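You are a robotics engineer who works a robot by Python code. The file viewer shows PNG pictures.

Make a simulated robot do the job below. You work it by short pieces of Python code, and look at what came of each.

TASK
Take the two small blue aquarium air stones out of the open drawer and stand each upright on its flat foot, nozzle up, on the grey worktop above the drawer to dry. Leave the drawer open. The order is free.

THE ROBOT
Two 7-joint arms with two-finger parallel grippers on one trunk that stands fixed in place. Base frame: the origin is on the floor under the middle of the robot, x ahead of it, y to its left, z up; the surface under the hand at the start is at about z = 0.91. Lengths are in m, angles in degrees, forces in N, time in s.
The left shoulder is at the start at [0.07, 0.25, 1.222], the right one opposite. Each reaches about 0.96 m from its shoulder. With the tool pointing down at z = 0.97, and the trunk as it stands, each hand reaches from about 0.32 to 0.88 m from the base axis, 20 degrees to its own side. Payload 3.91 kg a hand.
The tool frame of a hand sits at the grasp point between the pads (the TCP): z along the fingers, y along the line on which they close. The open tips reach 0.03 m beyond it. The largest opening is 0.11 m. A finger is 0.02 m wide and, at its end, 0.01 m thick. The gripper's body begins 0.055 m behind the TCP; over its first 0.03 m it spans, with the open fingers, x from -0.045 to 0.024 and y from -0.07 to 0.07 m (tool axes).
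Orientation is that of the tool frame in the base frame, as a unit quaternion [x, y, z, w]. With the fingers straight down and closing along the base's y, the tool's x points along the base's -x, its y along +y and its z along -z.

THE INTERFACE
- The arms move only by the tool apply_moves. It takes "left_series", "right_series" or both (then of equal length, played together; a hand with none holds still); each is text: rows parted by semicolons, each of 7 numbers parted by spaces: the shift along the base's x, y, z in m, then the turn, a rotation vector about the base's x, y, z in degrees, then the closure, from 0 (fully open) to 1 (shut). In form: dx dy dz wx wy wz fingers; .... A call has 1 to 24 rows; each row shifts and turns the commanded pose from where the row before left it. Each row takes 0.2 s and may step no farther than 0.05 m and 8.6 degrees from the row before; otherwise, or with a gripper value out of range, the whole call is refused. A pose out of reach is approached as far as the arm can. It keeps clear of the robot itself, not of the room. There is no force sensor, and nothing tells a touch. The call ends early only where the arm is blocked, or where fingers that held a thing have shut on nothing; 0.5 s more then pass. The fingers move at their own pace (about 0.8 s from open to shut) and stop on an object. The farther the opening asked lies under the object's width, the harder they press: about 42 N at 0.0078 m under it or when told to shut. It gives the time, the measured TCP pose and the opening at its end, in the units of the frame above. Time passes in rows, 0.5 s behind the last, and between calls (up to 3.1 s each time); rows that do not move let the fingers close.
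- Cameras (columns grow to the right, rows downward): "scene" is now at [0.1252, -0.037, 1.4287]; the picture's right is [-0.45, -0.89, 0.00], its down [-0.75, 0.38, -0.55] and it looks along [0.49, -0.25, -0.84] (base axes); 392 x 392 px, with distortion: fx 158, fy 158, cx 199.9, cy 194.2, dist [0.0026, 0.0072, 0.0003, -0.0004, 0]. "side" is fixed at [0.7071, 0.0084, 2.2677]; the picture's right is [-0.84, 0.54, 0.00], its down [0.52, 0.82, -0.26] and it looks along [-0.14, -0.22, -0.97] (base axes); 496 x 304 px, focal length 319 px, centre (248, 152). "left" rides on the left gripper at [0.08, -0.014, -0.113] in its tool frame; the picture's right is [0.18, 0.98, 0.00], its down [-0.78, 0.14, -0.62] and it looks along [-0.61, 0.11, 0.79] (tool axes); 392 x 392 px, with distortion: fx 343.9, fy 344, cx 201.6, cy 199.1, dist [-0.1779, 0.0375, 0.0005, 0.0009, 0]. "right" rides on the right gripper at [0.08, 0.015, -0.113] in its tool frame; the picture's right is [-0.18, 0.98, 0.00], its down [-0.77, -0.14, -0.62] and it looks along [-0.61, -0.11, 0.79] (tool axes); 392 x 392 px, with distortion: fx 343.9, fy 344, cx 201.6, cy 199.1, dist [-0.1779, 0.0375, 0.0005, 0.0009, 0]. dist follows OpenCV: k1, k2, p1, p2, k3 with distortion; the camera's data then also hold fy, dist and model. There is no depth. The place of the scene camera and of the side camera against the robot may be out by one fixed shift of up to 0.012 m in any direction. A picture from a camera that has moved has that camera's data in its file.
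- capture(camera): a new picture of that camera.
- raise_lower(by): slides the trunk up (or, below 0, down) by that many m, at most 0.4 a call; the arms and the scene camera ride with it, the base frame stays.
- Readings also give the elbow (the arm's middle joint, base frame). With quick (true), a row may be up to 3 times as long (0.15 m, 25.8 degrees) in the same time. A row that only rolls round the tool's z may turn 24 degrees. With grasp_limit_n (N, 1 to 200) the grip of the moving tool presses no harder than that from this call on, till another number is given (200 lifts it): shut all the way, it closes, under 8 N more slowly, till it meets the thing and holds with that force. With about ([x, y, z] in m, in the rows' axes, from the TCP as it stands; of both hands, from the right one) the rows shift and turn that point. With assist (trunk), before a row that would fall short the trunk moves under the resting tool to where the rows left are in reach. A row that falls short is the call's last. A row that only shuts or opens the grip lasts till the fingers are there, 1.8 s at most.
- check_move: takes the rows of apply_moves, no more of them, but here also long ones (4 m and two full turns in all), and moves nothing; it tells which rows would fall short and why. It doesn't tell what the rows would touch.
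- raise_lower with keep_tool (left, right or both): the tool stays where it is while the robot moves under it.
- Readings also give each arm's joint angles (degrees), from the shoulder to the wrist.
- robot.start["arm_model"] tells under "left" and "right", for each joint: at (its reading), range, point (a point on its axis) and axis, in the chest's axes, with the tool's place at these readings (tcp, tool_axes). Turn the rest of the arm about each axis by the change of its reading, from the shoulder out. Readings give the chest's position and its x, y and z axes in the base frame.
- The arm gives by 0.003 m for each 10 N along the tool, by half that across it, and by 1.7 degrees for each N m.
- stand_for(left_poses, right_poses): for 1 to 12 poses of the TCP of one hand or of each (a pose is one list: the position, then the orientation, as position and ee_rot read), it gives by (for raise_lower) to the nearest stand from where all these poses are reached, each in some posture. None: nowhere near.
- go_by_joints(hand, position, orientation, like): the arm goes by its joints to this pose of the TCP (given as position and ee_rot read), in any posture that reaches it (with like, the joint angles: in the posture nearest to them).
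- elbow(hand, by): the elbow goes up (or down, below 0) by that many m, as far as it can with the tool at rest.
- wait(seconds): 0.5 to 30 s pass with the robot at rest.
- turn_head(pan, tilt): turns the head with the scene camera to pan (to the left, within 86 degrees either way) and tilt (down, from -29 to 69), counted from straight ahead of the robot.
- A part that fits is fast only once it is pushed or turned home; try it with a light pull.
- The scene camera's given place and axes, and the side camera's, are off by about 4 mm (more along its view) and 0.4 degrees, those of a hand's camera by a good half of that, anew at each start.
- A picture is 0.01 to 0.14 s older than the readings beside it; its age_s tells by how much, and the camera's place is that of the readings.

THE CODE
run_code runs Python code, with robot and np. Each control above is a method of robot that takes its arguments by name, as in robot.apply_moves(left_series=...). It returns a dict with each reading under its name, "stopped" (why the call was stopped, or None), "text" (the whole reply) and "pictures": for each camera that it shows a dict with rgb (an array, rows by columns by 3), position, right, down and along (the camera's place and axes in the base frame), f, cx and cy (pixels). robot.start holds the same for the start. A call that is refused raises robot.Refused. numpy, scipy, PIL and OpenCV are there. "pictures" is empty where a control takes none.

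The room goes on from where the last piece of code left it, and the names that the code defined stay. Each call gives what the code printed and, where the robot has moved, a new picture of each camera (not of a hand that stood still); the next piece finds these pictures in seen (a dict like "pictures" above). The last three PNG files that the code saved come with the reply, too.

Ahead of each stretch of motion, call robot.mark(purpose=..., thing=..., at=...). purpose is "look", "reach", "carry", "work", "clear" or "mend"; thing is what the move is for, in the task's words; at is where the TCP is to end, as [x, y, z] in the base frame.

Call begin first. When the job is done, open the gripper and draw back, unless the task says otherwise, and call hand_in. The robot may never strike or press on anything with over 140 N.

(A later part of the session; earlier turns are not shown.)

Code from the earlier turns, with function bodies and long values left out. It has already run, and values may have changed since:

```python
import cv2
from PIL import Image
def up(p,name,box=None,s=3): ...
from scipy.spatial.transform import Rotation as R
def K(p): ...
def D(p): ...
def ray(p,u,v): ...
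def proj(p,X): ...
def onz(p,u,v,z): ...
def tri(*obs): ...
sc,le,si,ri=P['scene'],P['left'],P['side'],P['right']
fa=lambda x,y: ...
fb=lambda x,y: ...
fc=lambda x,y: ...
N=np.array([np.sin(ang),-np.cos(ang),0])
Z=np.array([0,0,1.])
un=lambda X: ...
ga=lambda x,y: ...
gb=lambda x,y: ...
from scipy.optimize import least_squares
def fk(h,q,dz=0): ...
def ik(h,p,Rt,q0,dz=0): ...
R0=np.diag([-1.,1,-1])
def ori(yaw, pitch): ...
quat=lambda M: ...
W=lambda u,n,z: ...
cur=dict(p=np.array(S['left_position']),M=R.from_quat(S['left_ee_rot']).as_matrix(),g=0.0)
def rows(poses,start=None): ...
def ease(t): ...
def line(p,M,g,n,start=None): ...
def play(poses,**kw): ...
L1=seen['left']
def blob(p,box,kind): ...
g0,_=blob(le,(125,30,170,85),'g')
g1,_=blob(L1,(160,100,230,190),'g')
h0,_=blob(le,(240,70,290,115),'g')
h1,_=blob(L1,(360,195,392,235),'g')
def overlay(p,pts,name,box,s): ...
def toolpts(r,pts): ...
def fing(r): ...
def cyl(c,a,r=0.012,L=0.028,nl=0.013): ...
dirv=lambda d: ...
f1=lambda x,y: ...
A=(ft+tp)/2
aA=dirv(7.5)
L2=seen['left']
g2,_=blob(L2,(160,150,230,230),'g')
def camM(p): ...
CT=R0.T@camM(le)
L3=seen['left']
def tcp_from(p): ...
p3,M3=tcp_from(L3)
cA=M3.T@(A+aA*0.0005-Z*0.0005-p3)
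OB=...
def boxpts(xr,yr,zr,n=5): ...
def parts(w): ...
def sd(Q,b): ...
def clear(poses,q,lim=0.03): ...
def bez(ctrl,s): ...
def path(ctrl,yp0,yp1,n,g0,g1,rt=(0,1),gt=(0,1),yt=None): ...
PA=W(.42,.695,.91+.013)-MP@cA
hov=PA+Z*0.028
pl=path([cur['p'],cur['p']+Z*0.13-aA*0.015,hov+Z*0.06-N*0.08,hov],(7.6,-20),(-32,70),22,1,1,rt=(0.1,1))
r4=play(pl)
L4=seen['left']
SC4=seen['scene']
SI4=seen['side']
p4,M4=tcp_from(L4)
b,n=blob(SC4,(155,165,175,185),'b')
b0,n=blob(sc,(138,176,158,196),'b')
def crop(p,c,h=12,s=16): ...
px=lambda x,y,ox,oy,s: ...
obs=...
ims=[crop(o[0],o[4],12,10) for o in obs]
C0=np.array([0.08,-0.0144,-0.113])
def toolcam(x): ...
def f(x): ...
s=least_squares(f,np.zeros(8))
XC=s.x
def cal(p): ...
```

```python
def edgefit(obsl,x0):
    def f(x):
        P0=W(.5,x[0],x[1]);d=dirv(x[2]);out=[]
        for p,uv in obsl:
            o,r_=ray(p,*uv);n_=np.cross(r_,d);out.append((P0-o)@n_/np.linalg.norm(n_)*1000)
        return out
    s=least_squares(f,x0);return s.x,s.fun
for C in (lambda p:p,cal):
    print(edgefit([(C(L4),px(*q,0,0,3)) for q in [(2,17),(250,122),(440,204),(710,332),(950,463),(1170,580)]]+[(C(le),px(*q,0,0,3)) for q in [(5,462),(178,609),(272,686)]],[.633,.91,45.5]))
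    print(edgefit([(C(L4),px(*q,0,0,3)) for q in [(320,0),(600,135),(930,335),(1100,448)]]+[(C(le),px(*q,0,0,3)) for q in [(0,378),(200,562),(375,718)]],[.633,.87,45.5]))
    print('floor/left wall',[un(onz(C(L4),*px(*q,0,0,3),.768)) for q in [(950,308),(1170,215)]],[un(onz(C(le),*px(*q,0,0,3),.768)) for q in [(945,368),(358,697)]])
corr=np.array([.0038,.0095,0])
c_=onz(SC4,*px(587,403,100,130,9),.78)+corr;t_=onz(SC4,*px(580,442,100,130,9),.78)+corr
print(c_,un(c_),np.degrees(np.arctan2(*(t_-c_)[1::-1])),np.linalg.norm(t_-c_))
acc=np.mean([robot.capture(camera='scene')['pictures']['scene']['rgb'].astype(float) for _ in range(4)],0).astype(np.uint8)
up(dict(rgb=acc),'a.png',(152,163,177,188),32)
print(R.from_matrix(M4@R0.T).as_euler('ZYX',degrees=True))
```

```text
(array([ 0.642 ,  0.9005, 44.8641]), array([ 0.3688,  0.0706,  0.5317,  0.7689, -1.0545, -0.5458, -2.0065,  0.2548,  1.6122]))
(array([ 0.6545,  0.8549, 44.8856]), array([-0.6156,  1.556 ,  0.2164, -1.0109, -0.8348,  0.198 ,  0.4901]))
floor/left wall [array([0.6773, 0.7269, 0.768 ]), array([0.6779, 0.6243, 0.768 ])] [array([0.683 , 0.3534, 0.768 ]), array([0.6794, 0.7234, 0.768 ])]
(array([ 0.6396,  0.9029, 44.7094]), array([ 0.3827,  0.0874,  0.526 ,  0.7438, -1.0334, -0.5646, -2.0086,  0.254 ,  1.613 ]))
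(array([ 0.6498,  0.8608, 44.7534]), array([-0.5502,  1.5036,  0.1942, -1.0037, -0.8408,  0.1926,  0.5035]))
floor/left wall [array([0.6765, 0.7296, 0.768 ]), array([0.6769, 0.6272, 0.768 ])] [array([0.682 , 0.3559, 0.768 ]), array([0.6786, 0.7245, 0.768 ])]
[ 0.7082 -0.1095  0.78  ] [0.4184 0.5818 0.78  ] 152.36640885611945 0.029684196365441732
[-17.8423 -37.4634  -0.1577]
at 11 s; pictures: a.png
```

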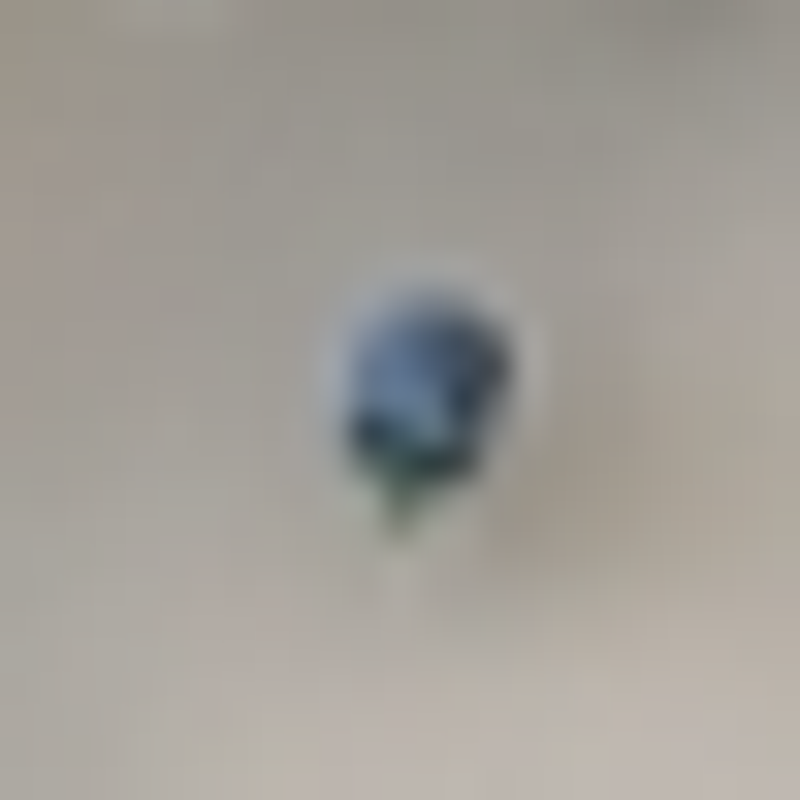

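```python
A2=np.array([.7075,-.1085,.779]);MA2=ori(-31,40)
pA2=A2-MA2[:,2]*0.022
pre=pA2+Z*0.03-dirv(-31)*0.015
cur['g']=0.95
pl=path([cur['p'],cur['p']-N*0.04-Z*0.04,pre+Z*0.05-N*0.01,pre],(-17.84,37.46),(-31,40),10,0.9,0.5,gt=(0,.8))
clear(pl+[(pA2,MA2,.6)],r4['left_joint angles'])
print(robot.check_move(left_series=rows(pl))['text'])
```

```text
0 [0.429 0.59  0.973] [ 80.   5. -90.  74.  49. -65.  60.] 0.0 (0.041, 'fing', 'top')
1 [0.428 0.582 0.964] [ 79.   6. -90.  76.  48. -64.  60.] 0.0 (0.039, 'fing', 'top')
2 [0.427 0.572 0.949] [ 78.   8. -91.  78.  46. -62.  60.] 0.0 (0.035, 'fing', 'top')
3 [0.424 0.562 0.929] [ 76.   9. -92.  80.  44. -60.  60.] 0.0 (0.036, 'fing', 'top')
4 [0.42  0.554 0.905] [ 74.  10. -94.  81.  42. -58.  60.] 0.0 (0.043, 'fing', 'top')
5 [0.416 0.55  0.88 ] [ 72.  11. -95.  81.  41. -55.  59.] 0.0 (0.047, 'fing', 'top')
6 [0.414 0.549 0.858] [ 71.  10. -96.  79.  39. -52.  58.] 0.0 (0.033, 'cam', 'green')
7 [0.412 0.55  0.84 ] [ 69.  10. -96.  78.  38. -50.  57.] 0.0 [(0.029, 'cam', 'green')]
8 [0.412 0.552 0.83 ] [ 69.  10. -97.  76.  38. -48.  56.] 0.0 [(0.024, 'cam', 'innerfront')]
9 [0.412 0.552 0.826] [ 68.  10. -97.  76.  38. -47.  56.] 0.0 [(0.022, 'cam', 'innerfront'), (0.029, 'fing', 'floor')]
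10 [0.415 0.567 0.796] [ 66.   7. -98.  69.  38. -43.  54.] 0.0 [(-0.001, 'fing', 'floor'), (0.027, 'cam', 'floor'), (0.029, 'fore', 'green')]
every row is in reach
at 11 s; pictures: scene, side
```

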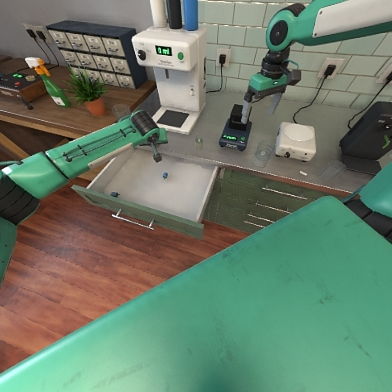

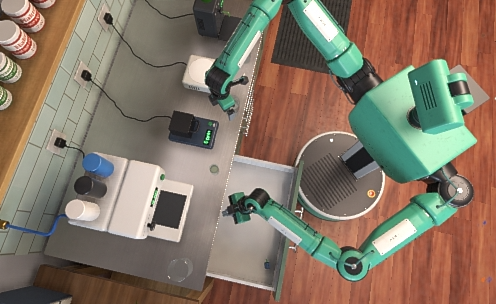

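```python
MA2=ori(-31,35)
pA2=A2-MA2[:,2]*0.023
pre=pA2+Z*0.035-dirv(-31)*0.012
pl=path([cur['p'],cur['p']-N*0.04-Z*0.04,pre+Z*0.05-N*0.005,pre],(-17.84,37.46),(-31,35),10,0.85,0.5,gt=(0,.8))
robot.mark(purpose='mend',thing='first blue air stone',at=list(pA2))
r5=play(pl)
```

```text
time: 13.9
left_position: [0.6864, -0.0953, 0.8343]
left_ee_rot: [0.253, 0.919, -0.081, 0.291]
left_width: 0.0535
left_joint angles: [70.0, 8.7, -95.8, 74.8, 45.3, -50.9, 51.0]
left_elbow: [0.4467, 0.2887, 1.0826]
right_position: [0.5229, -0.4554, 1.1316]
right_ee_rot: [0.0, 1.0, 0.001, -0.001]
right_width: 0.1099
right_joint angles: [-25.3, 123.0, 19.6, 104.6, 117.1, -74.4, 23.7]
right_elbow: [0.1834, -0.5791, 1.4128]
left joints allow a turn about the tool's z of: [260.0, -170.0]
trunk travel left (down, up): [-0.656, 0.284]
chest position: [0.0045, -0.001, 1.2207]
chest axes: [[1.0, 0.0, -0.0038], [0.0, 1.0, 0.0017], [0.0038, -0.0017, 1.0]]
head pan, tilt: [-26.8, 56.4]
stopped None err [0.0005 0.0002 0.0015] [-0.1657 -0.0947  0.1861]
at 14 s; pictures: scene, left, side
```

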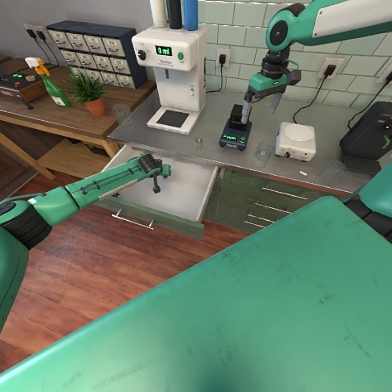

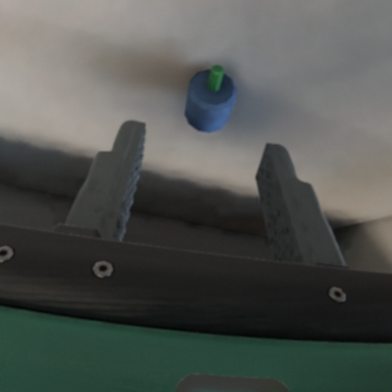

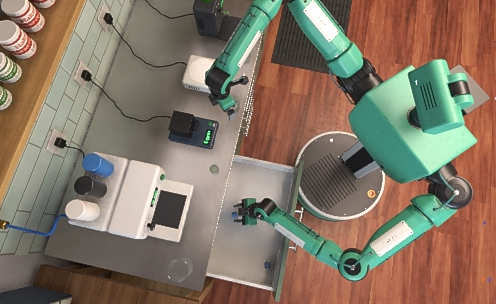

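```python
L5=seen['left'];SI5=seen['side']
from scipy.spatial import ConvexHull
from scipy.ndimage import gaussian_filter, map_coordinates
def ring(c,a,r,n=40):
    b=np.cross(a,[0.13,0.21,1]);b/=np.linalg.norm(b);d=np.cross(a,b);t=np.linspace(0,2*np.pi,n,endpoint=False)
    return c+r*(np.cos(t)[:,None]*b+np.sin(t)[:,None]*d)
def hulls(p,c,a,r=.012,L=.026,nl=.0145,nr=.0028,ch=.0018):
    body=np.vstack([ring(c+a*s*L/2,a,r-ch) for s in(-1,1)]+[ring(c+a*s*(L/2-ch),a,r) for s in(-1,1)])
    noz=np.vstack([ring(c+a*L/2,a,nr),ring(c+a*(L/2+nl),a,nr)])
    out=[]
    for X in (body,noz):
        q=proj(p,X);out.append(q[ConvexHull(q).vertices])
    return out
def show(p,hs,box,s):
    x0,y0,x1,y1=box;im=cv2.resize(p['rgb'][y0:y1,x0:x1],None,fx=s,fy=s,interpolation=cv2.INTER_CUBIC)
    im=np.clip(im*(230/np.percentile(im,99)),0,255).astype(np.uint8)
    for h in hs: cv2.polylines(im,[((h+.5-[x0,y0])*s).round().astype(np.int32)],True,(255,0,0),1)
    return im
Image.fromarray(show(L5,[],(170,55,250,140),11)).save('a.png')
up(SI5,'b.png',(215,190,275,240),14)
C5=cal(L5)
print(onz(C5,211,103,.779),un(onz(C5,211,103,.779)))
```

```text
[ 0.707  -0.1062  0.779 ] [0.4199 0.5786 0.779 ]
at 14 s; pictures: a.png, b.png
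```

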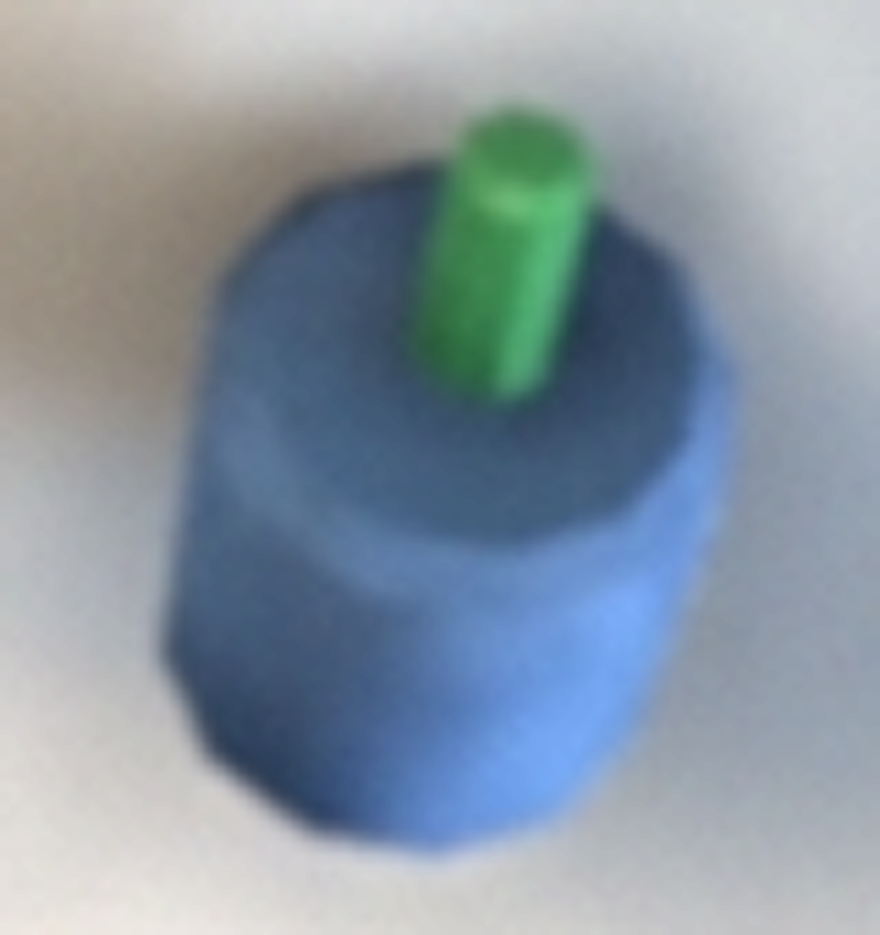

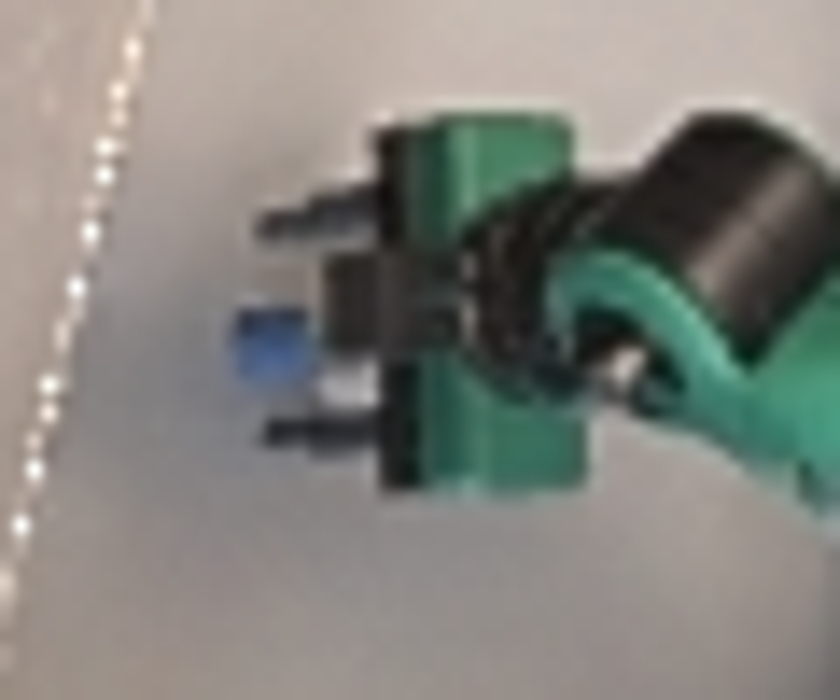

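```python
def hd(h,uv): return cv2.pointPolygonTest((h*50).astype(np.float32),(float(uv[0]*50),float(uv[1]*50)),True)/50
D5=(L5,(170,55,11),[(420,160),(305,190),(218,285),(195,430),(162,640),(210,765),(310,838),(440,856),(560,822),(640,735),(700,570),(742,395),(690,258)],[(525,102),(455,140),(595,165),(415,325),(552,360),(485,403)])
D2=(L2,(110,80,6),[(432,255),(412,400),(391,540),(450,595),(600,620),(690,575),(716,440),(740,305),(700,263),(590,240),(480,225)],[(508,758),(475,715),(549,725),(495,620),(565,630)])
D1=(L1,(160,100,10),[(188,175),(163,350),(138,520),(220,595),(400,620),(505,570),(533,400),(561,235),(500,178),(380,157),(240,143)],[(283,802),(245,755),(328,765)])
D0=(le,(120,30,12),[(178,200),(186,390),(418,200),(420,390),(300,146),(250,442),(365,442)],[(309,563),(280,520),(340,520)])
def resid(d,c,a,dims,C=cal):
    p=C(d[0]);hb,hn=hulls(p,c,a,*dims)
    return [hd(hb,px(*q,*d[1])) for q in d[2]]+[hd(hn,px(*q,*d[1])) for q in d[3]]
for C in (lambda p:p,cal):
    def f(x):
        dims=x[7:]/1000
        return np.concatenate([resid(d,np.r_[x[0:2],x[6]]/1000,dirv(x[2]),dims,C) for d in (D0,D1,D2)]+[resid(D5,np.r_[x[3:5],x[6]]/1000,dirv(x[5]),dims,C)])
    x0=np.array([678.4,-2.5,7.5,707,-106,149,779,12,26,14.5,2.8,1.8])
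    s=least_squares(lambda y:f(y-100+x0),np.full(12,100.),diff_step=1e-4);x=s.x-100+x0;print(x,np.std(s.fun))
DIM=x[7:]/1000;A2=np.r_[x[3:5],x[6]]/1000;yA2=x[5]
Image.fromarray(show(L5,hulls(C5,A2,dirv(yA2),*DIM),(170,55,250,140),9)).save('a.png')
print('old grip: stone in tool',M3.T@(np.r_[x[0:2],x[6]]/1000-p3))
print(tcp_from(L5)[0],cur['p'])
```

```text
[ 679.0958   -2.2166    7.7913  705.3983 -105.2438  151.4649  779.4173   11.9342   26.0058   14.0915    2.8899    1.001 ] 0.5185518667684123
[ 678.9515   -3.3062    7.7608  704.6406 -106.0619  151.3802  779.657    11.7064   25.564    13.8624    2.831     1.0202] 0.4084752348996685
old grip: stone in tool [ 0.0017 -0.0011  0.0249]
[ 0.6863 -0.0962  0.8333] [ 0.6859 -0.0955  0.8328]
at 14 s; pictures: a.png
```

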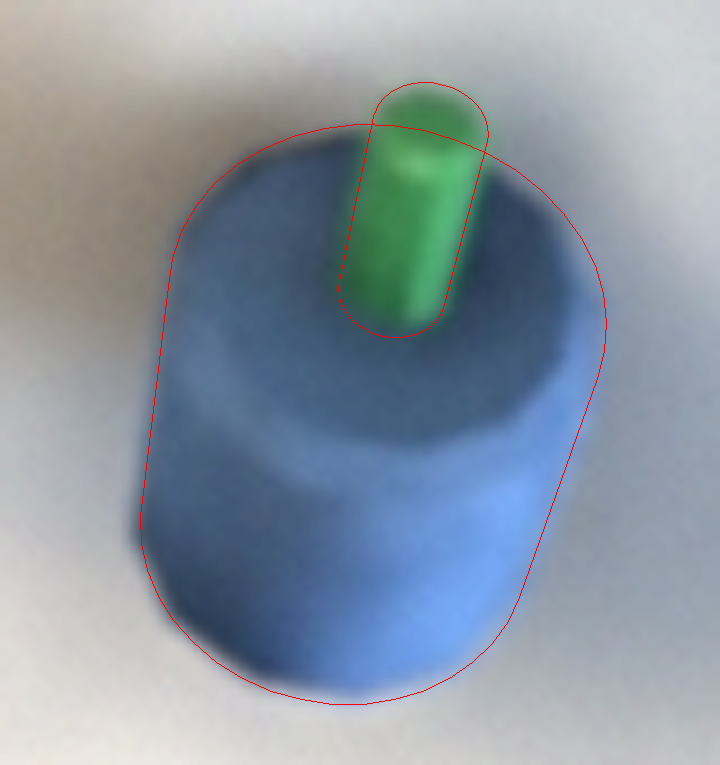

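```python
aA2=dirv(yA2);MA2=ori(yA2-180,15)
T=A2+aA2*(-0.0005);T[2]=0.7704
pA2=T-MA2[:,2]*0.03
pl=path([cur['p'],cur['p']+(pA2-cur['p'])*[.6,.6,.1],pA2+Z*0.02,pA2],(-31,35),(yA2-180,15),8,0.5,0.62,rt=(0,.75))
clear(pl,r5['left_joint angles'])
robot.mark(purpose='mend',thing='first blue air stone',at=list(pA2))
r6=play(pl)
```

```text
0 [0.413 0.557 0.832] [ 70.   7. -96.  72.  48. -51.  49.] 0.0 (0.034, 'fing', 'floor')
1 [0.414 0.559 0.831] [ 71.   6. -95.  69.  53. -54.  45.] 0.0 (0.032, 'fing', 'floor')
2 [0.415 0.563 0.828] [ 71.   3. -95.  65.  58. -57.  41.] 0.0 [(0.029, 'fing', 'floor')]
3 [0.415 0.566 0.822] [ 71.   1. -94.  59.  63. -60.  36.] 0.0 [(0.023, 'fing', 'floor')]
4 [0.416 0.568 0.815] [ 71.  -2. -93.  55.  66. -63.  33.] 0.0 [(0.016, 'fing', 'floor'), (0.025, 'motor', 'top')]
5 [0.416 0.569 0.808] [ 70.  -3. -93.  52.  67. -63.  31.] 0.0 [(0.008, 'fing', 'floor'), (0.023, 'motor', 'top'), (0.029, 'wrist', 'top')]
6 [0.416 0.57  0.802] [ 70.  -3. -93.  51.  67. -63.  31.] 0.0 [(0.003, 'fing', 'floor'), (0.022, 'motor', 'top'), (0.028, 'wrist', 'top')]
7 [0.416 0.57  0.799] [ 69.  -3. -93.  51.  67. -63.  31.] 0.0 [(0.0, 'fing', 'floor'), (0.022, 'motor', 'top'), (0.028, 'wrist', 'top')]
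time: 15.7
left_position: [0.7005, -0.1014, 0.8021]
left_ee_rot: [0.243, 0.961, -0.033, 0.127]
left_width: 0.0432
left_joint angles: [69.8, -2.1, -93.4, 52.9, 66.9, -62.7, 31.9]
left_elbow: [0.4438, 0.2157, 1.0814]
right_position: [0.5229, -0.4554, 1.1316]
right_ee_rot: [0.0, 1.0, 0.001, -0.001]
right_width: 0.1099
right_joint angles: [-25.2, 123.1, 19.6, 104.6, 117.1, -74.4, 23.7]
right_elbow: [0.1834, -0.5791, 1.4128]
left joints allow a turn about the tool's z of: [200.0, -150.0]
trunk travel left (down, up): [-0.656, 0.284]
chest position: [0.0046, -0.0013, 1.2207]
chest axes: [[1.0, 0.0, -0.0039], [0.0, 1.0, 0.002], [0.0039, -0.002, 1.0]]
head pan, tilt: [-26.8, 56.4]
stopped None err [0.0022 0.0012 0.0027] [-0.1246 -0.0247  0.2261]
at 16 s; pictures: scene, left, side
```

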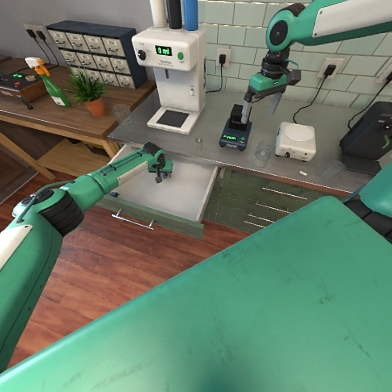

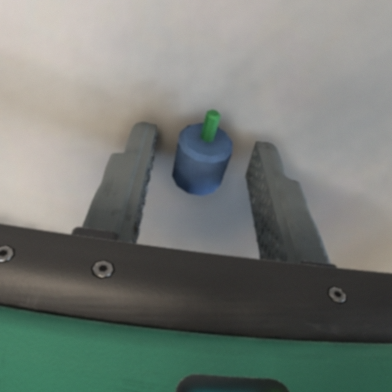

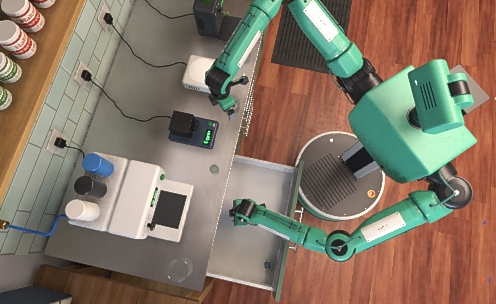

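```python
L6=seen['left'];C6=cal(L6);p6,M6=tcp_from(L6);print(p6,cur['p'],p6-cur['p'],M6.T@(A2-p6))
Image.fromarray(show(L6,hulls(C6,A2,aA2,*DIM),(130,90,290,220),6)).save('a.png')
```

```text
[ 0.6991 -0.1035  0.8006] [ 0.6983 -0.1026  0.7994] [ 0.0008 -0.001   0.0012] [-0.0004  0.0005  0.0218]
at 16 s; pictures: a.png
```

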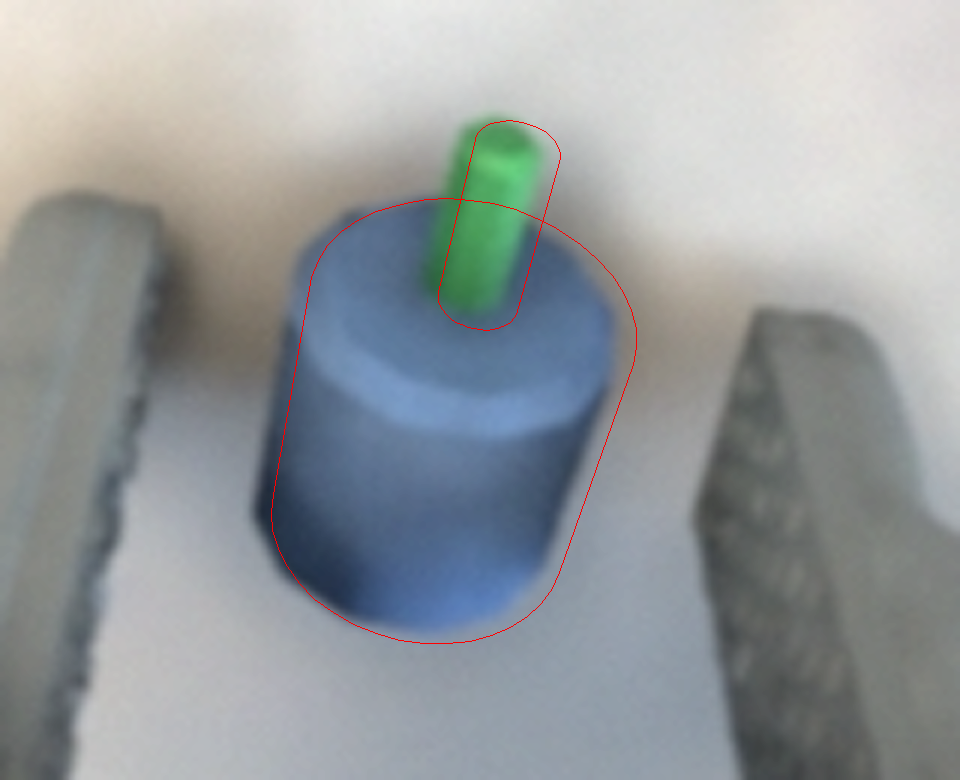

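```python
D6=(L6,(130,90,6),[(345,213),(295,270),(275,380),(253,510),(280,575),(345,615),(430,628),(510,603),(548,555),(585,440),(618,345),(608,295),(565,243)],[(497,116),(461,135),(543,155),(425,285),(503,300),(465,316)])
TC=toolcam(XC)
def fit_tool(d,c0,a0,free=True):
    dd=(TC,)+d[1:]
    def un_(y):
        x=y-100;return c0+x[:3]/1000,R.from_rotvec([0,x[3],x[4]],degrees=True).apply(a0)
    s=least_squares(lambda y:np.r_[resid(dd,*un_(y),DIM,lambda p:p),(y[3]-100)*(0.02 if free else 5)],np.full(5,100.),diff_step=1e-4)
    return un_(s.x)+(s.x[3:]-100,np.std(s.fun))
print(fit_tool(D6,M6.T@(A2-p6),M6.T@aA2,False));print(fit_tool(D6,M6.T@(A2-p6),M6.T@aA2,True))
c6=fit_tool(D6,M6.T@(A2-p6),M6.T@aA2,False)[0]
print('corner above floor',(M6@(np.array([.01,0,.03+XC[7]/1000])-c6))[2]+DIM[0])
print(tri((C5,*px(524,150,170,55,11)),(C6,*px(502,140,130,90,6))))
```

```text
(array([-0.0008, -0.0007,  0.0234]), array([ 0.9656,  0.015 , -0.2595]), array([-0.0087,  0.8361]), np.float64(0.42386381060196965))
(array([-0.0011, -0.0007,  0.0238]), array([ 0.969 ,  0.0168, -0.2464]), array([-0.7847,  0.9399]), np.float64(0.4158723108463311))
corner above floor 0.003645619900278032
(array([ 0.681 , -0.0938,  0.7792]), [0.0005, 0.0005])
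at 16 s; pictures: none, as the robot has not moved
```

```python
p=cur['p']-Z*0.0035-MA2[:,1]*0.0005
MA2=ori(yA2-180-0.8,15)
robot.mark(purpose='mend',thing='first blue air stone',at=list(p))
r7=play(line(p,MA2,0.68,2))
L7=robot.capture(camera='left')['pictures']['left'];p7,M7=tcp_from(L7);print(p7,p7-cur['p'],p7-p6)
A2=p6+M6@c6;aA2=dirv(yA2-0.85);print(M7.T@(A2-p7))
Image.fromarray(show(L7,hulls(cal(L7),A2,aA2,*DIM),(130,90,290,220),6)).save('a.png')
```

```text
time: 16.3
left_position: [0.7007, -0.1023, 0.7985]
left_ee_rot: [0.249, 0.96, -0.034, 0.126]
left_width: 0.0378
left_joint angles: [69.6, -2.3, -93.4, 52.5, 67.0, -62.5, 31.1]
left_elbow: [0.4455, 0.2129, 1.081]
right_position: [0.5229, -0.4555, 1.1315]
right_ee_rot: [0.0, 1.0, 0.001, -0.001]
right_width: 0.1099
right_joint angles: [-25.2, 123.1, 19.6, 104.6, 117.1, -74.4, 23.7]
right_elbow: [0.1834, -0.5791, 1.4128]
left joints allow a turn about the tool's z of: [200.0, -150.0]
trunk travel left (down, up): [-0.656, 0.284]
chest position: [0.0045, -0.0014, 1.2207]
chest axes: [[1.0, 0.0, -0.0038], [0.0, 1.0, 0.002], [0.0038, -0.002, 1.0]]
head pan, tilt: [-26.8, 56.4]
stopped None err [0.0027 0.0007 0.0026] [-0.1227  0.0776  0.3194]
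[ 0.6994 -0.1044  0.797 ] [ 0.0013 -0.0013  0.0012] [ 0.0003 -0.0008 -0.0036]
[-0.0012 -0.0001  0.0198]
at 16 s; pictures: scene, left, side, a.png
```

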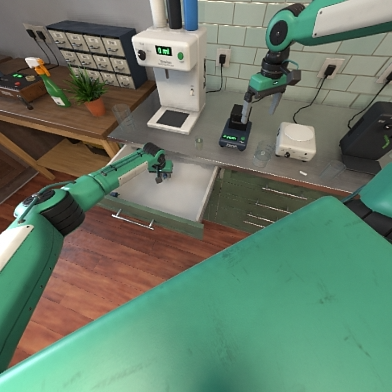

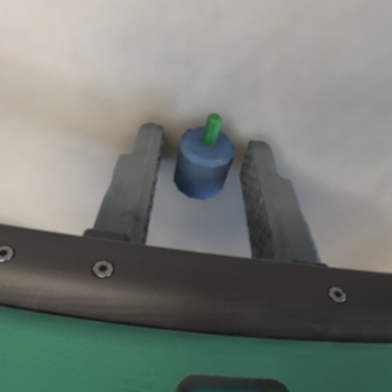

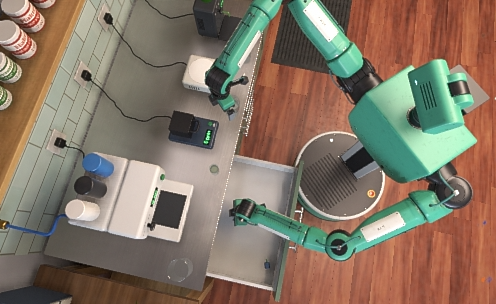

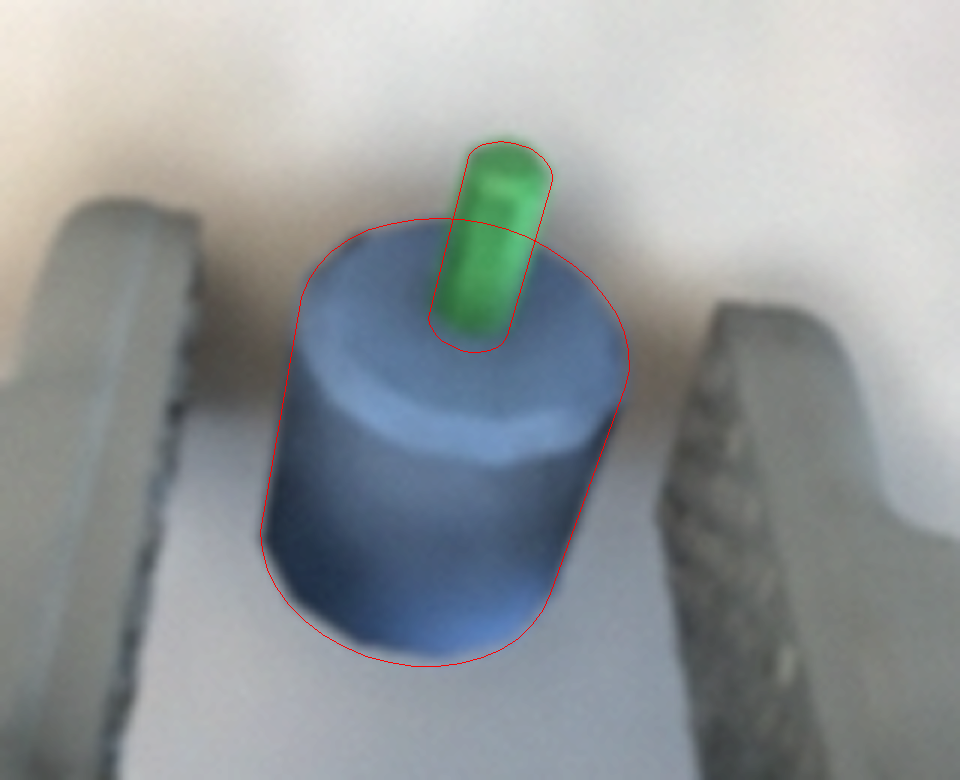

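```python
r8=play([(cur['p'],cur['M'],1.0)],grasp_limit_n=15)
L8=robot.capture(camera='left')['pictures']['left'];p8,M8=tcp_from(L8);print(p8,M8.T@(A2-p8))
Image.fromarray(show(L8,hulls(cal(L8),A2,aA2,*DIM),(130,90,290,220),6)).save('a.png')
```

```text
time: 18.1
left_position: [0.7006, -0.1023, 0.7985]
left_ee_rot: [0.251, 0.959, -0.033, 0.125]
left_width: 0.0224
left_joint angles: [70.2, -2.4, -94.6, 52.4, 68.1, -62.0, 31.1]
left_elbow: [0.4461, 0.2122, 1.0841]
right_position: [0.5231, -0.4553, 1.1315]
right_ee_rot: [0.0, 1.0, 0.001, -0.001]
right_width: 0.1099
right_joint angles: [-25.3, 123.1, 19.6, 104.6, 117.2, -74.4, 23.7]
right_elbow: [0.1843, -0.5819, 1.4187]
left joints allow a turn about the tool's z of: [200.0, -150.0]
trunk travel left (down, up): [-0.656, 0.284]
chest position: [0.0045, -0.0012, 1.2206]
chest axes: [[1.0, 0.0, -0.0038], [0.0, 1.0, 0.0019], [0.0038, -0.0019, 1.0]]
head pan, tilt: [-26.8, 56.4]
stopped None err [0.0026 0.0007 0.0026] [0.0411 0.1366 0.0816]
[ 0.6991 -0.1044  0.797 ] [-0.0014  0.      0.0198]
at 18 s; pictures: scene, left, side, a.png
```

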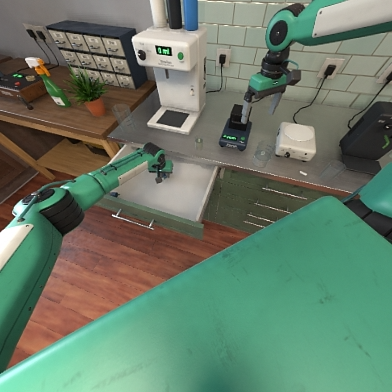

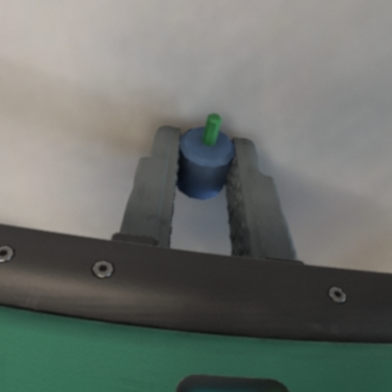

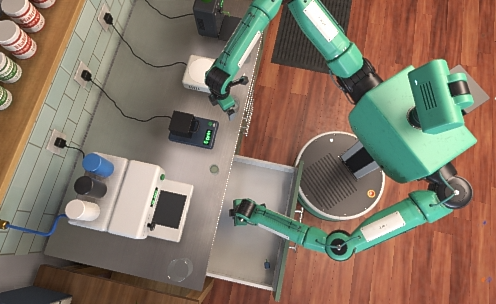

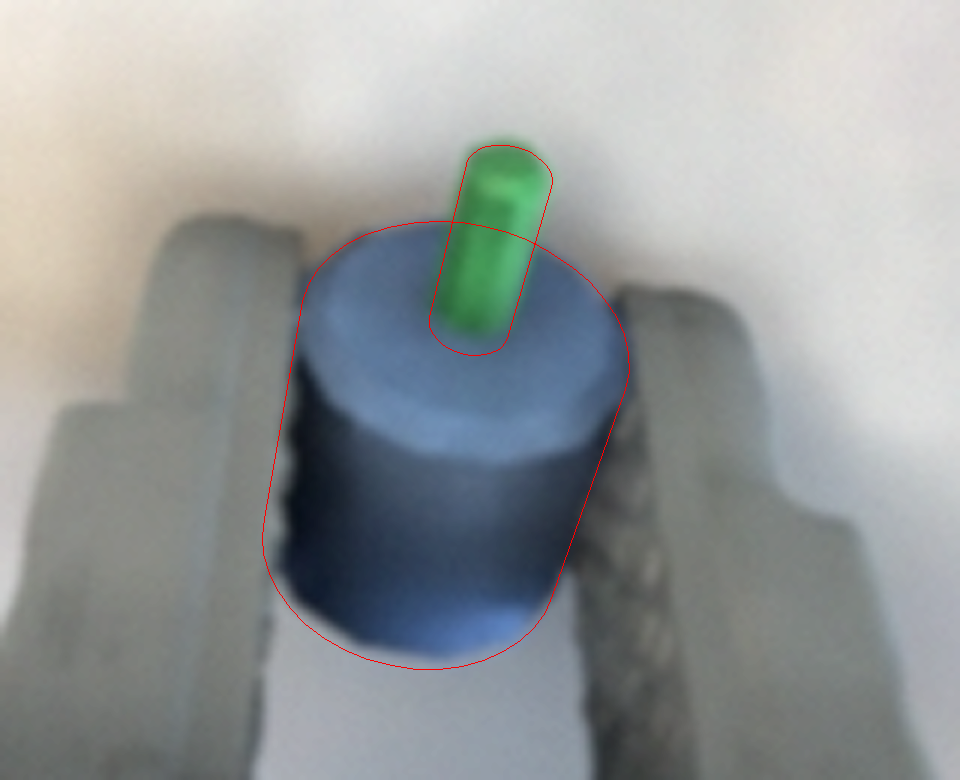

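```python
def ori3(y,p,r): return ori(y,p)@R.from_euler('z',r,degrees=True).as_matrix()
y0=yA2-180-0.8
p=cur['p']+Z*0.035-N*0.02
robot.mark(purpose='carry',thing='first blue air stone',at=list(W(.417,.671,.928)))
r9=play(line(p,ori(y0,20),1.0,5))
L9=robot.capture(camera='left')['pictures']['left']
for p_ in (L8,L9): print(blob(p_,(190,105,235,155),'g'),blob(p_,(170,115,245,210),'b'))
```

```text
time: 19.4
left_position: [0.6856, -0.0909, 0.832]
left_ee_rot: [0.248, 0.953, -0.043, 0.167]
left_width: 0.0224
left_joint angles: [72.2, 4.2, -94.5, 66.3, 62.7, -61.7, 39.7]
left_elbow: [0.4508, 0.2615, 1.0956]
right_position: [0.5229, -0.4555, 1.1315]
right_ee_rot: [0.0, 1.0, 0.001, -0.001]
right_width: 0.1099
right_joint angles: [-25.2, 123.0, 19.6, 104.6, 117.1, -74.4, 23.7]
right_elbow: [0.1828, -0.584, 1.4119]
left joints allow a turn about the tool's z of: [210.0, -160.0]
trunk travel left (down, up): [-0.656, 0.284]
chest position: [0.0045, -0.0012, 1.2206]
chest axes: [[1.0, 0.0, -0.0039], [0.0, 1.0, 0.0018], [0.0039, -0.0018, 1.0]]
head pan, tilt: [-26.8, 56.4]
stopped None err [ 0.0018 -0.0019  0.0011] [0.1094 0.0926 0.2555]
(array([211.4063, 128.8442]), np.int32(443)) (array([203.4771, 164.3834]), np.int32(3083))
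(array([211.4955, 128.5785]), np.int32(446)) (array([203.5842, 163.8049]), np.int32(3081))
at 19 s; pictures: scene, left, side
```

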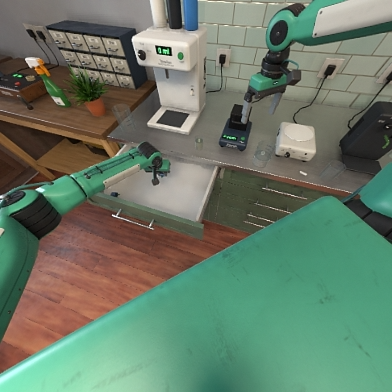

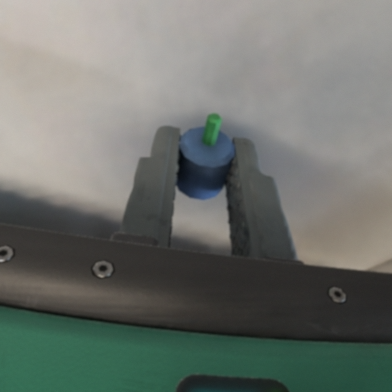

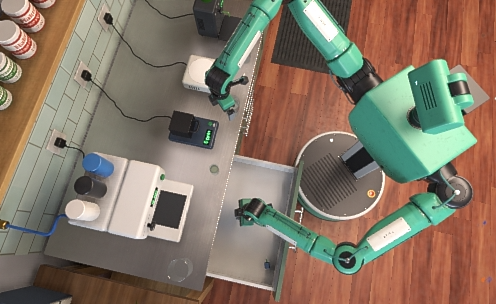

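```python
p_=robot.capture(camera='left')['pictures']['left'];print(blob(p_,(190,105,235,155),'g'),blob(p_,(170,115,245,210),'b'))
def parts(w):
    h=w/2
    return {'fing':np.vstack([boxpts((-.01,.01),(s*h,s*(h+.011)),(0,.029),4) for s in(-1,1)]+[boxpts((-.01,.01),(s*h,s*(h+.018)),(-.055,0.002),4) for s in(-1,1)]),
    'body':boxpts((-.024,.024),(-.06,.06),(-.1,-.055),7),'motor':boxpts((-.046,-.024),(-.02,.02),(-.11,-.055)),'cam':boxpts((.06,.115),(-.04,.01),(-.15,-.095)),
    'wrist':np.vstack([ring(np.array([0,0,z]),Z,.04 if z>-.13 else .055,16) for z in np.linspace(-.23,-.1,6)])}
OB['floor'][2]=(.74,.7662)
def trap(t,a=0.2):
    t=np.clip(t,0,1);v=1/(1-a)
    return np.where(t<a,v*t*t/(2*a),np.where(t>1-a,1-v*(1-t)**2/(2*a),v*(t-a/2)))
def path3(ctrl,e0,e1,n,g0,g1,tt=((0,1),)*3,gt=(0,1),a=0.2,pt=(0,1)):
    out=[]
    for t in np.arange(1,n+1)/n:
        f=lambda r:float(trap((t-r[0])/(r[1]-r[0]),a))
        out.append((bez(ctrl,f(pt)),ori3(*[e0[i]+(e1[i]-e0[i])*f(tt[i]) for i in range(3)]),g0+(g1-g0)*f(gt)))
    return out
def mx(pl):
    v=np.array([[float(x) for x in r.split()] for r in rows(pl).split(';')]);return np.linalg.norm(v[:,:3],axis=1).max(),np.linalg.norm(v[:,3:6],axis=1).max()
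cA=np.array([-0.001,0,0.0202]);axA=M8.T@aA2
MP=ori3(-36,75,180);print(MP@axA)
PA=W(.42,.692,.91+.0128)-MP@cA;hov=PA+Z*0.035
pl=path3([cur['p'],cur['p']+Z*0.10-N*0.05,hov+Z*0.06-N*0.17,hov+Z*.02-N*.03,hov],(y0,20,0),(-36,75,180),24,1,1,a=0.08)
print(mx(pl));clear(pl+[(PA,MP,1)],r9['left_joint angles'])
print(robot.check_move(left_series=rows(pl))['text'])
```

```text
(array([211.5356, 128.5822]), np.int32(450)) (array([203.6127, 163.7787]), np.int32(3096))
[-0.     -0.0011  1.    ]
(np.float64(0.018816370532065956), np.float64(8.785547517946732))
0 [0.416 0.548 0.836] [ 72.   4. -95.  66.  63. -61.  38.] 0.0 (0.038, 'fing', 'floor')
1 [0.416 0.541 0.85 ] [ 74.   6. -96.  71.  62. -60.  34.] 0.0 (0.052, 'fing', 'floor')
2 [0.416 0.534 0.867] [ 76.   9. -97.  76.  60. -59.  29.] 0.0 (0.052, 'cam', 'green')
3 [0.416 0.529 0.884] [ 78.  11. -98.  80.  59. -58.  24.] 0.0 (0.047, 'cam', 'green')
4 [0.416 0.526 0.9  ] [ 80.  12. -99.  83.  58. -57.  18.] 0.0 (0.05, 'cam', 'green')
5 [0.416 0.524 0.915] [  82.   13. -101.   85.   56.  -55.   13.] 0.0 (0.057, 'cam', 'green')
6 [0.416 0.524 0.928] [  84.   14. -102.   87.   55.  -53.    8.] 0.0 (0.068, 'cam', 'green')
7 [0.416 0.526 0.941] [  85.   14. -103.   89.   53.  -52.    2.] 0.0 (0.075, 'fing', 'top')
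8 [0.416 0.53  0.952] [  87.   14. -105.   90.   51.  -50.   -3.] 0.0 (0.075, 'fing', 'top')
9 [0.417 0.535 0.961] [  89.   14. -107.   90.   49.  -47.   -9.] 0.0 (0.076, 'fing', 'top')
10 [0.417 0.542 0.969] [  91.   13. -108.   90.   47.  -45.  -14.] 0.0 (0.076, 'fing', 'top')
11 [0.417 0.551 0.975] [  92.   13. -110.   89.   44.  -43.  -18.] 0.0 (0.075, 'fing', 'top')
12 [0.417 0.561 0.98 ] [  93.   12. -112.   88.   41.  -41.  -22.] 0.0 (0.07, 'fing', 'top')
13 [0.417 0.572 0.983] [  94.   10. -114.   87.   38.  -38.  -26.] 0.0 (0.063, 'fing', 'top')
14 [0.417 0.584 0.984] [  95.    9. -116.   85.   34.  -36.  -30.] 0.0 (0.055, 'fing', 'top')
15 [0.417 0.596 0.985] [  95.    7. -118.   83.   29.  -35.  -33.] 0.0 (0.047, 'fing', 'top')
16 [0.417 0.609 0.984] [  95.    5. -119.   81.   24.  -33.  -36.] 0.0 (0.041, 'fing', 'top')
17 [0.417 0.622 0.982] [  95.    4. -121.   78.   19.  -32.  -39.] 0.0 (0.039, 'fing', 'top')
18 [0.417 0.635 0.979] [  94.    2. -122.   75.   13.  -31.  -41.] 0.0 (0.038, 'fing', 'top')
19 [0.417 0.646 0.976] [  93.    0. -123.   73.    7.  -30.  -43.] 0.0 (0.038, 'fing', 'top')
20 [0.417 0.657 0.972] [  92.   -1. -124.   70.    1.  -30.  -45.] 0.0 (0.037, 'fing', 'top')
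21 [0.417 0.666 0.968] [  91.   -3. -126.   67.   -5.  -30.  -47.] 0.0 (0.037, 'fing', 'top')
22 [0.417 0.671 0.965] [  90.   -4. -127.   65.  -10.  -31.  -49.] 0.0 (0.035, 'motor', 'top')
23 [0.417 0.673 0.964] [  90.   -4. -127.   65.  -11.  -31.  -49.] 0.0 (0.032, 'motor', 'top')
24 [0.417 0.673 0.929] [  86.   -5. -127.   61.  -16.  -31.  -47.] 0.0 [(0.002, 'fing', 'top'), (0.014, 'body', 'top'), (0.018, 'motor', 'top')]
every row is in reach
at 19 s; pictures: scene, side
```

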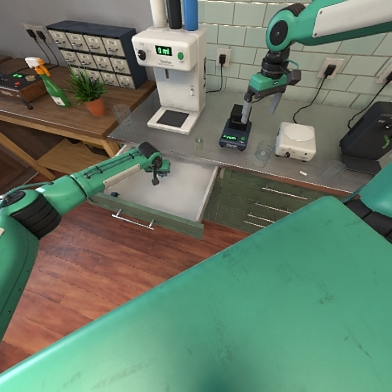

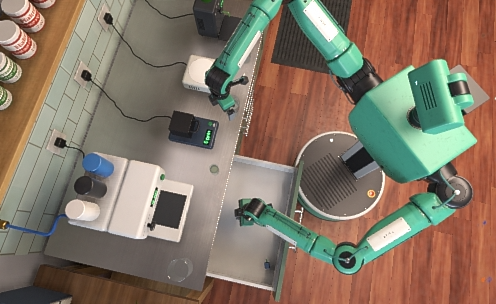

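```python
pl=path3([cur['p'],cur['p']+Z*0.10-N*0.04,hov+Z*0.06-N*0.16,hov+Z*.02-N*.03,hov],(y0,20,0),(-36,73,175),24,1,1,a=0.08)
print(mx(pl))
r10=play(pl)
L10=robot.capture(camera='left')['pictures']['left'];print(blob(L10,(190,105,235,155),'g'),blob(L10,(170,115,245,210),'b'))
```

```text
(np.float64(0.01834563163262579), np.float64(8.543097106137797))
time: 24.6
left_position: [0.7734, -0.1739, 0.9665]
left_ee_rot: [0.774, -0.215, 0.557, 0.209]
left_width: 0.0224
left_joint angles: [90.5, -2.8, -125.0, 66.4, -7.0, -29.7, -49.9]
left_elbow: [0.4694, 0.213, 1.2146]
right_position: [0.523, -0.4552, 1.1317]
right_ee_rot: [0.0, 1.0, 0.001, -0.001]
right_width: 0.1099
right_joint angles: [-25.2, 123.1, 19.6, 104.6, 117.1, -74.4, 23.7]
right_elbow: [0.1828, -0.584, 1.4119]
left joints allow a turn about the tool's z of: [150.0, -220.0]
trunk travel left (down, up): [-0.656, 0.284]
chest position: [0.0047, -0.0012, 1.2207]
chest axes: [[1.0, 0.0, -0.004], [0.0, 1.0, 0.0019], [0.004, -0.0019, 1.0]]
head pan, tilt: [-26.8, 56.4]
stopped None err [0.0011 0.0005 0.0025] [-0.0608 -0.0133 -0.0788]
(array([211.4269, 128.0425]), np.int32(424)) (array([208.2262, 166.6486]), np.int32(3705))
at 25 s; pictures: scene, left, side
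```

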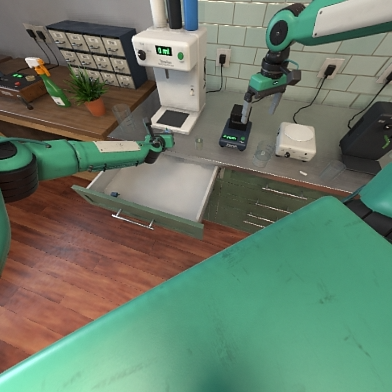

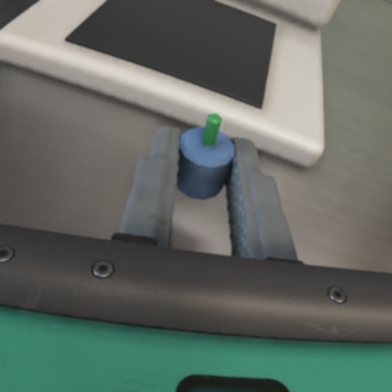

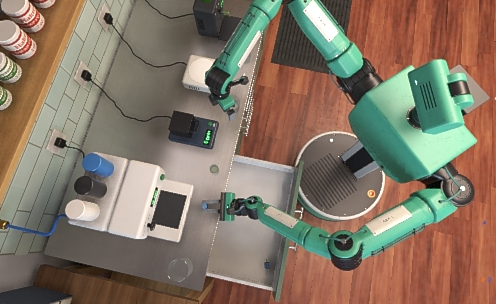

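```python
up(L10,'a.png',None,3);SI10=seen['side'];up(SI10,'b.png',(180,175,260,235),12)
C10=cal(L10);C4=cal(L4)
print('mat corner',tri((C4,*px(143,511,0,0,3)),(C10,261.5,107.5)),tri((C4,*px(80,588,0,0,3)),(C10,276,23)))
for z in (.905,.91,.915):
    print(z,[un(onz(C4,*px(*q,0,0,3),z)) for q in[(30,373),(250,442),(470,514)]],[un(onz(C10,*q,z)) for q in[(5,63),(100,94),(300,165)]],[un(onz(C4,*px(*q,0,0,3),z)) for q in[(2,17),(440,204),(1170,580)]])
```

```text
mat corner (array([ 0.834 , -0.2688,  0.9334]), [0.0006, 0.0006]) (array([ 0.934 , -0.368 ,  0.9329]), [0.0009, 0.0009])
0.905 [array([0.3527, 0.7799, 0.905 ]), array([0.4179, 0.7811, 0.905 ]), array([0.4951, 0.7844, 0.905 ])] [array([0.5827, 0.7742, 0.905 ]), array([0.504 , 0.7732, 0.905 ]), array([0.3502, 0.7731, 0.905 ])] [array([0.3335, 0.6339, 0.905 ]), array([0.4107, 0.6347, 0.905 ]), array([0.6817, 0.6402, 0.905 ])]
0.91 [array([0.3529, 0.7665, 0.91  ]), array([0.4152, 0.7676, 0.91  ]), array([0.4889, 0.7708, 0.91  ])] [array([0.5781, 0.7687, 0.91  ]), array([0.5018, 0.7677, 0.91  ]), array([0.3525, 0.7677, 0.91  ])] [array([0.3346, 0.6271, 0.91  ]), array([0.4083, 0.6278, 0.91  ]), array([0.667 , 0.6331, 0.91  ])]
0.915 [array([0.3531, 0.753 , 0.915 ]), array([0.4124, 0.7541, 0.915 ]), array([0.4826, 0.7571, 0.915 ])] [array([0.5735, 0.7631, 0.915 ]), array([0.4995, 0.7622, 0.915 ]), array([0.3549, 0.7622, 0.915 ])] [array([0.3357, 0.6202, 0.915 ]), array([0.4059, 0.621 , 0.915 ]), array([0.6523, 0.626 , 0.915 ])]
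at 25 s; pictures: a.png, b.png
```

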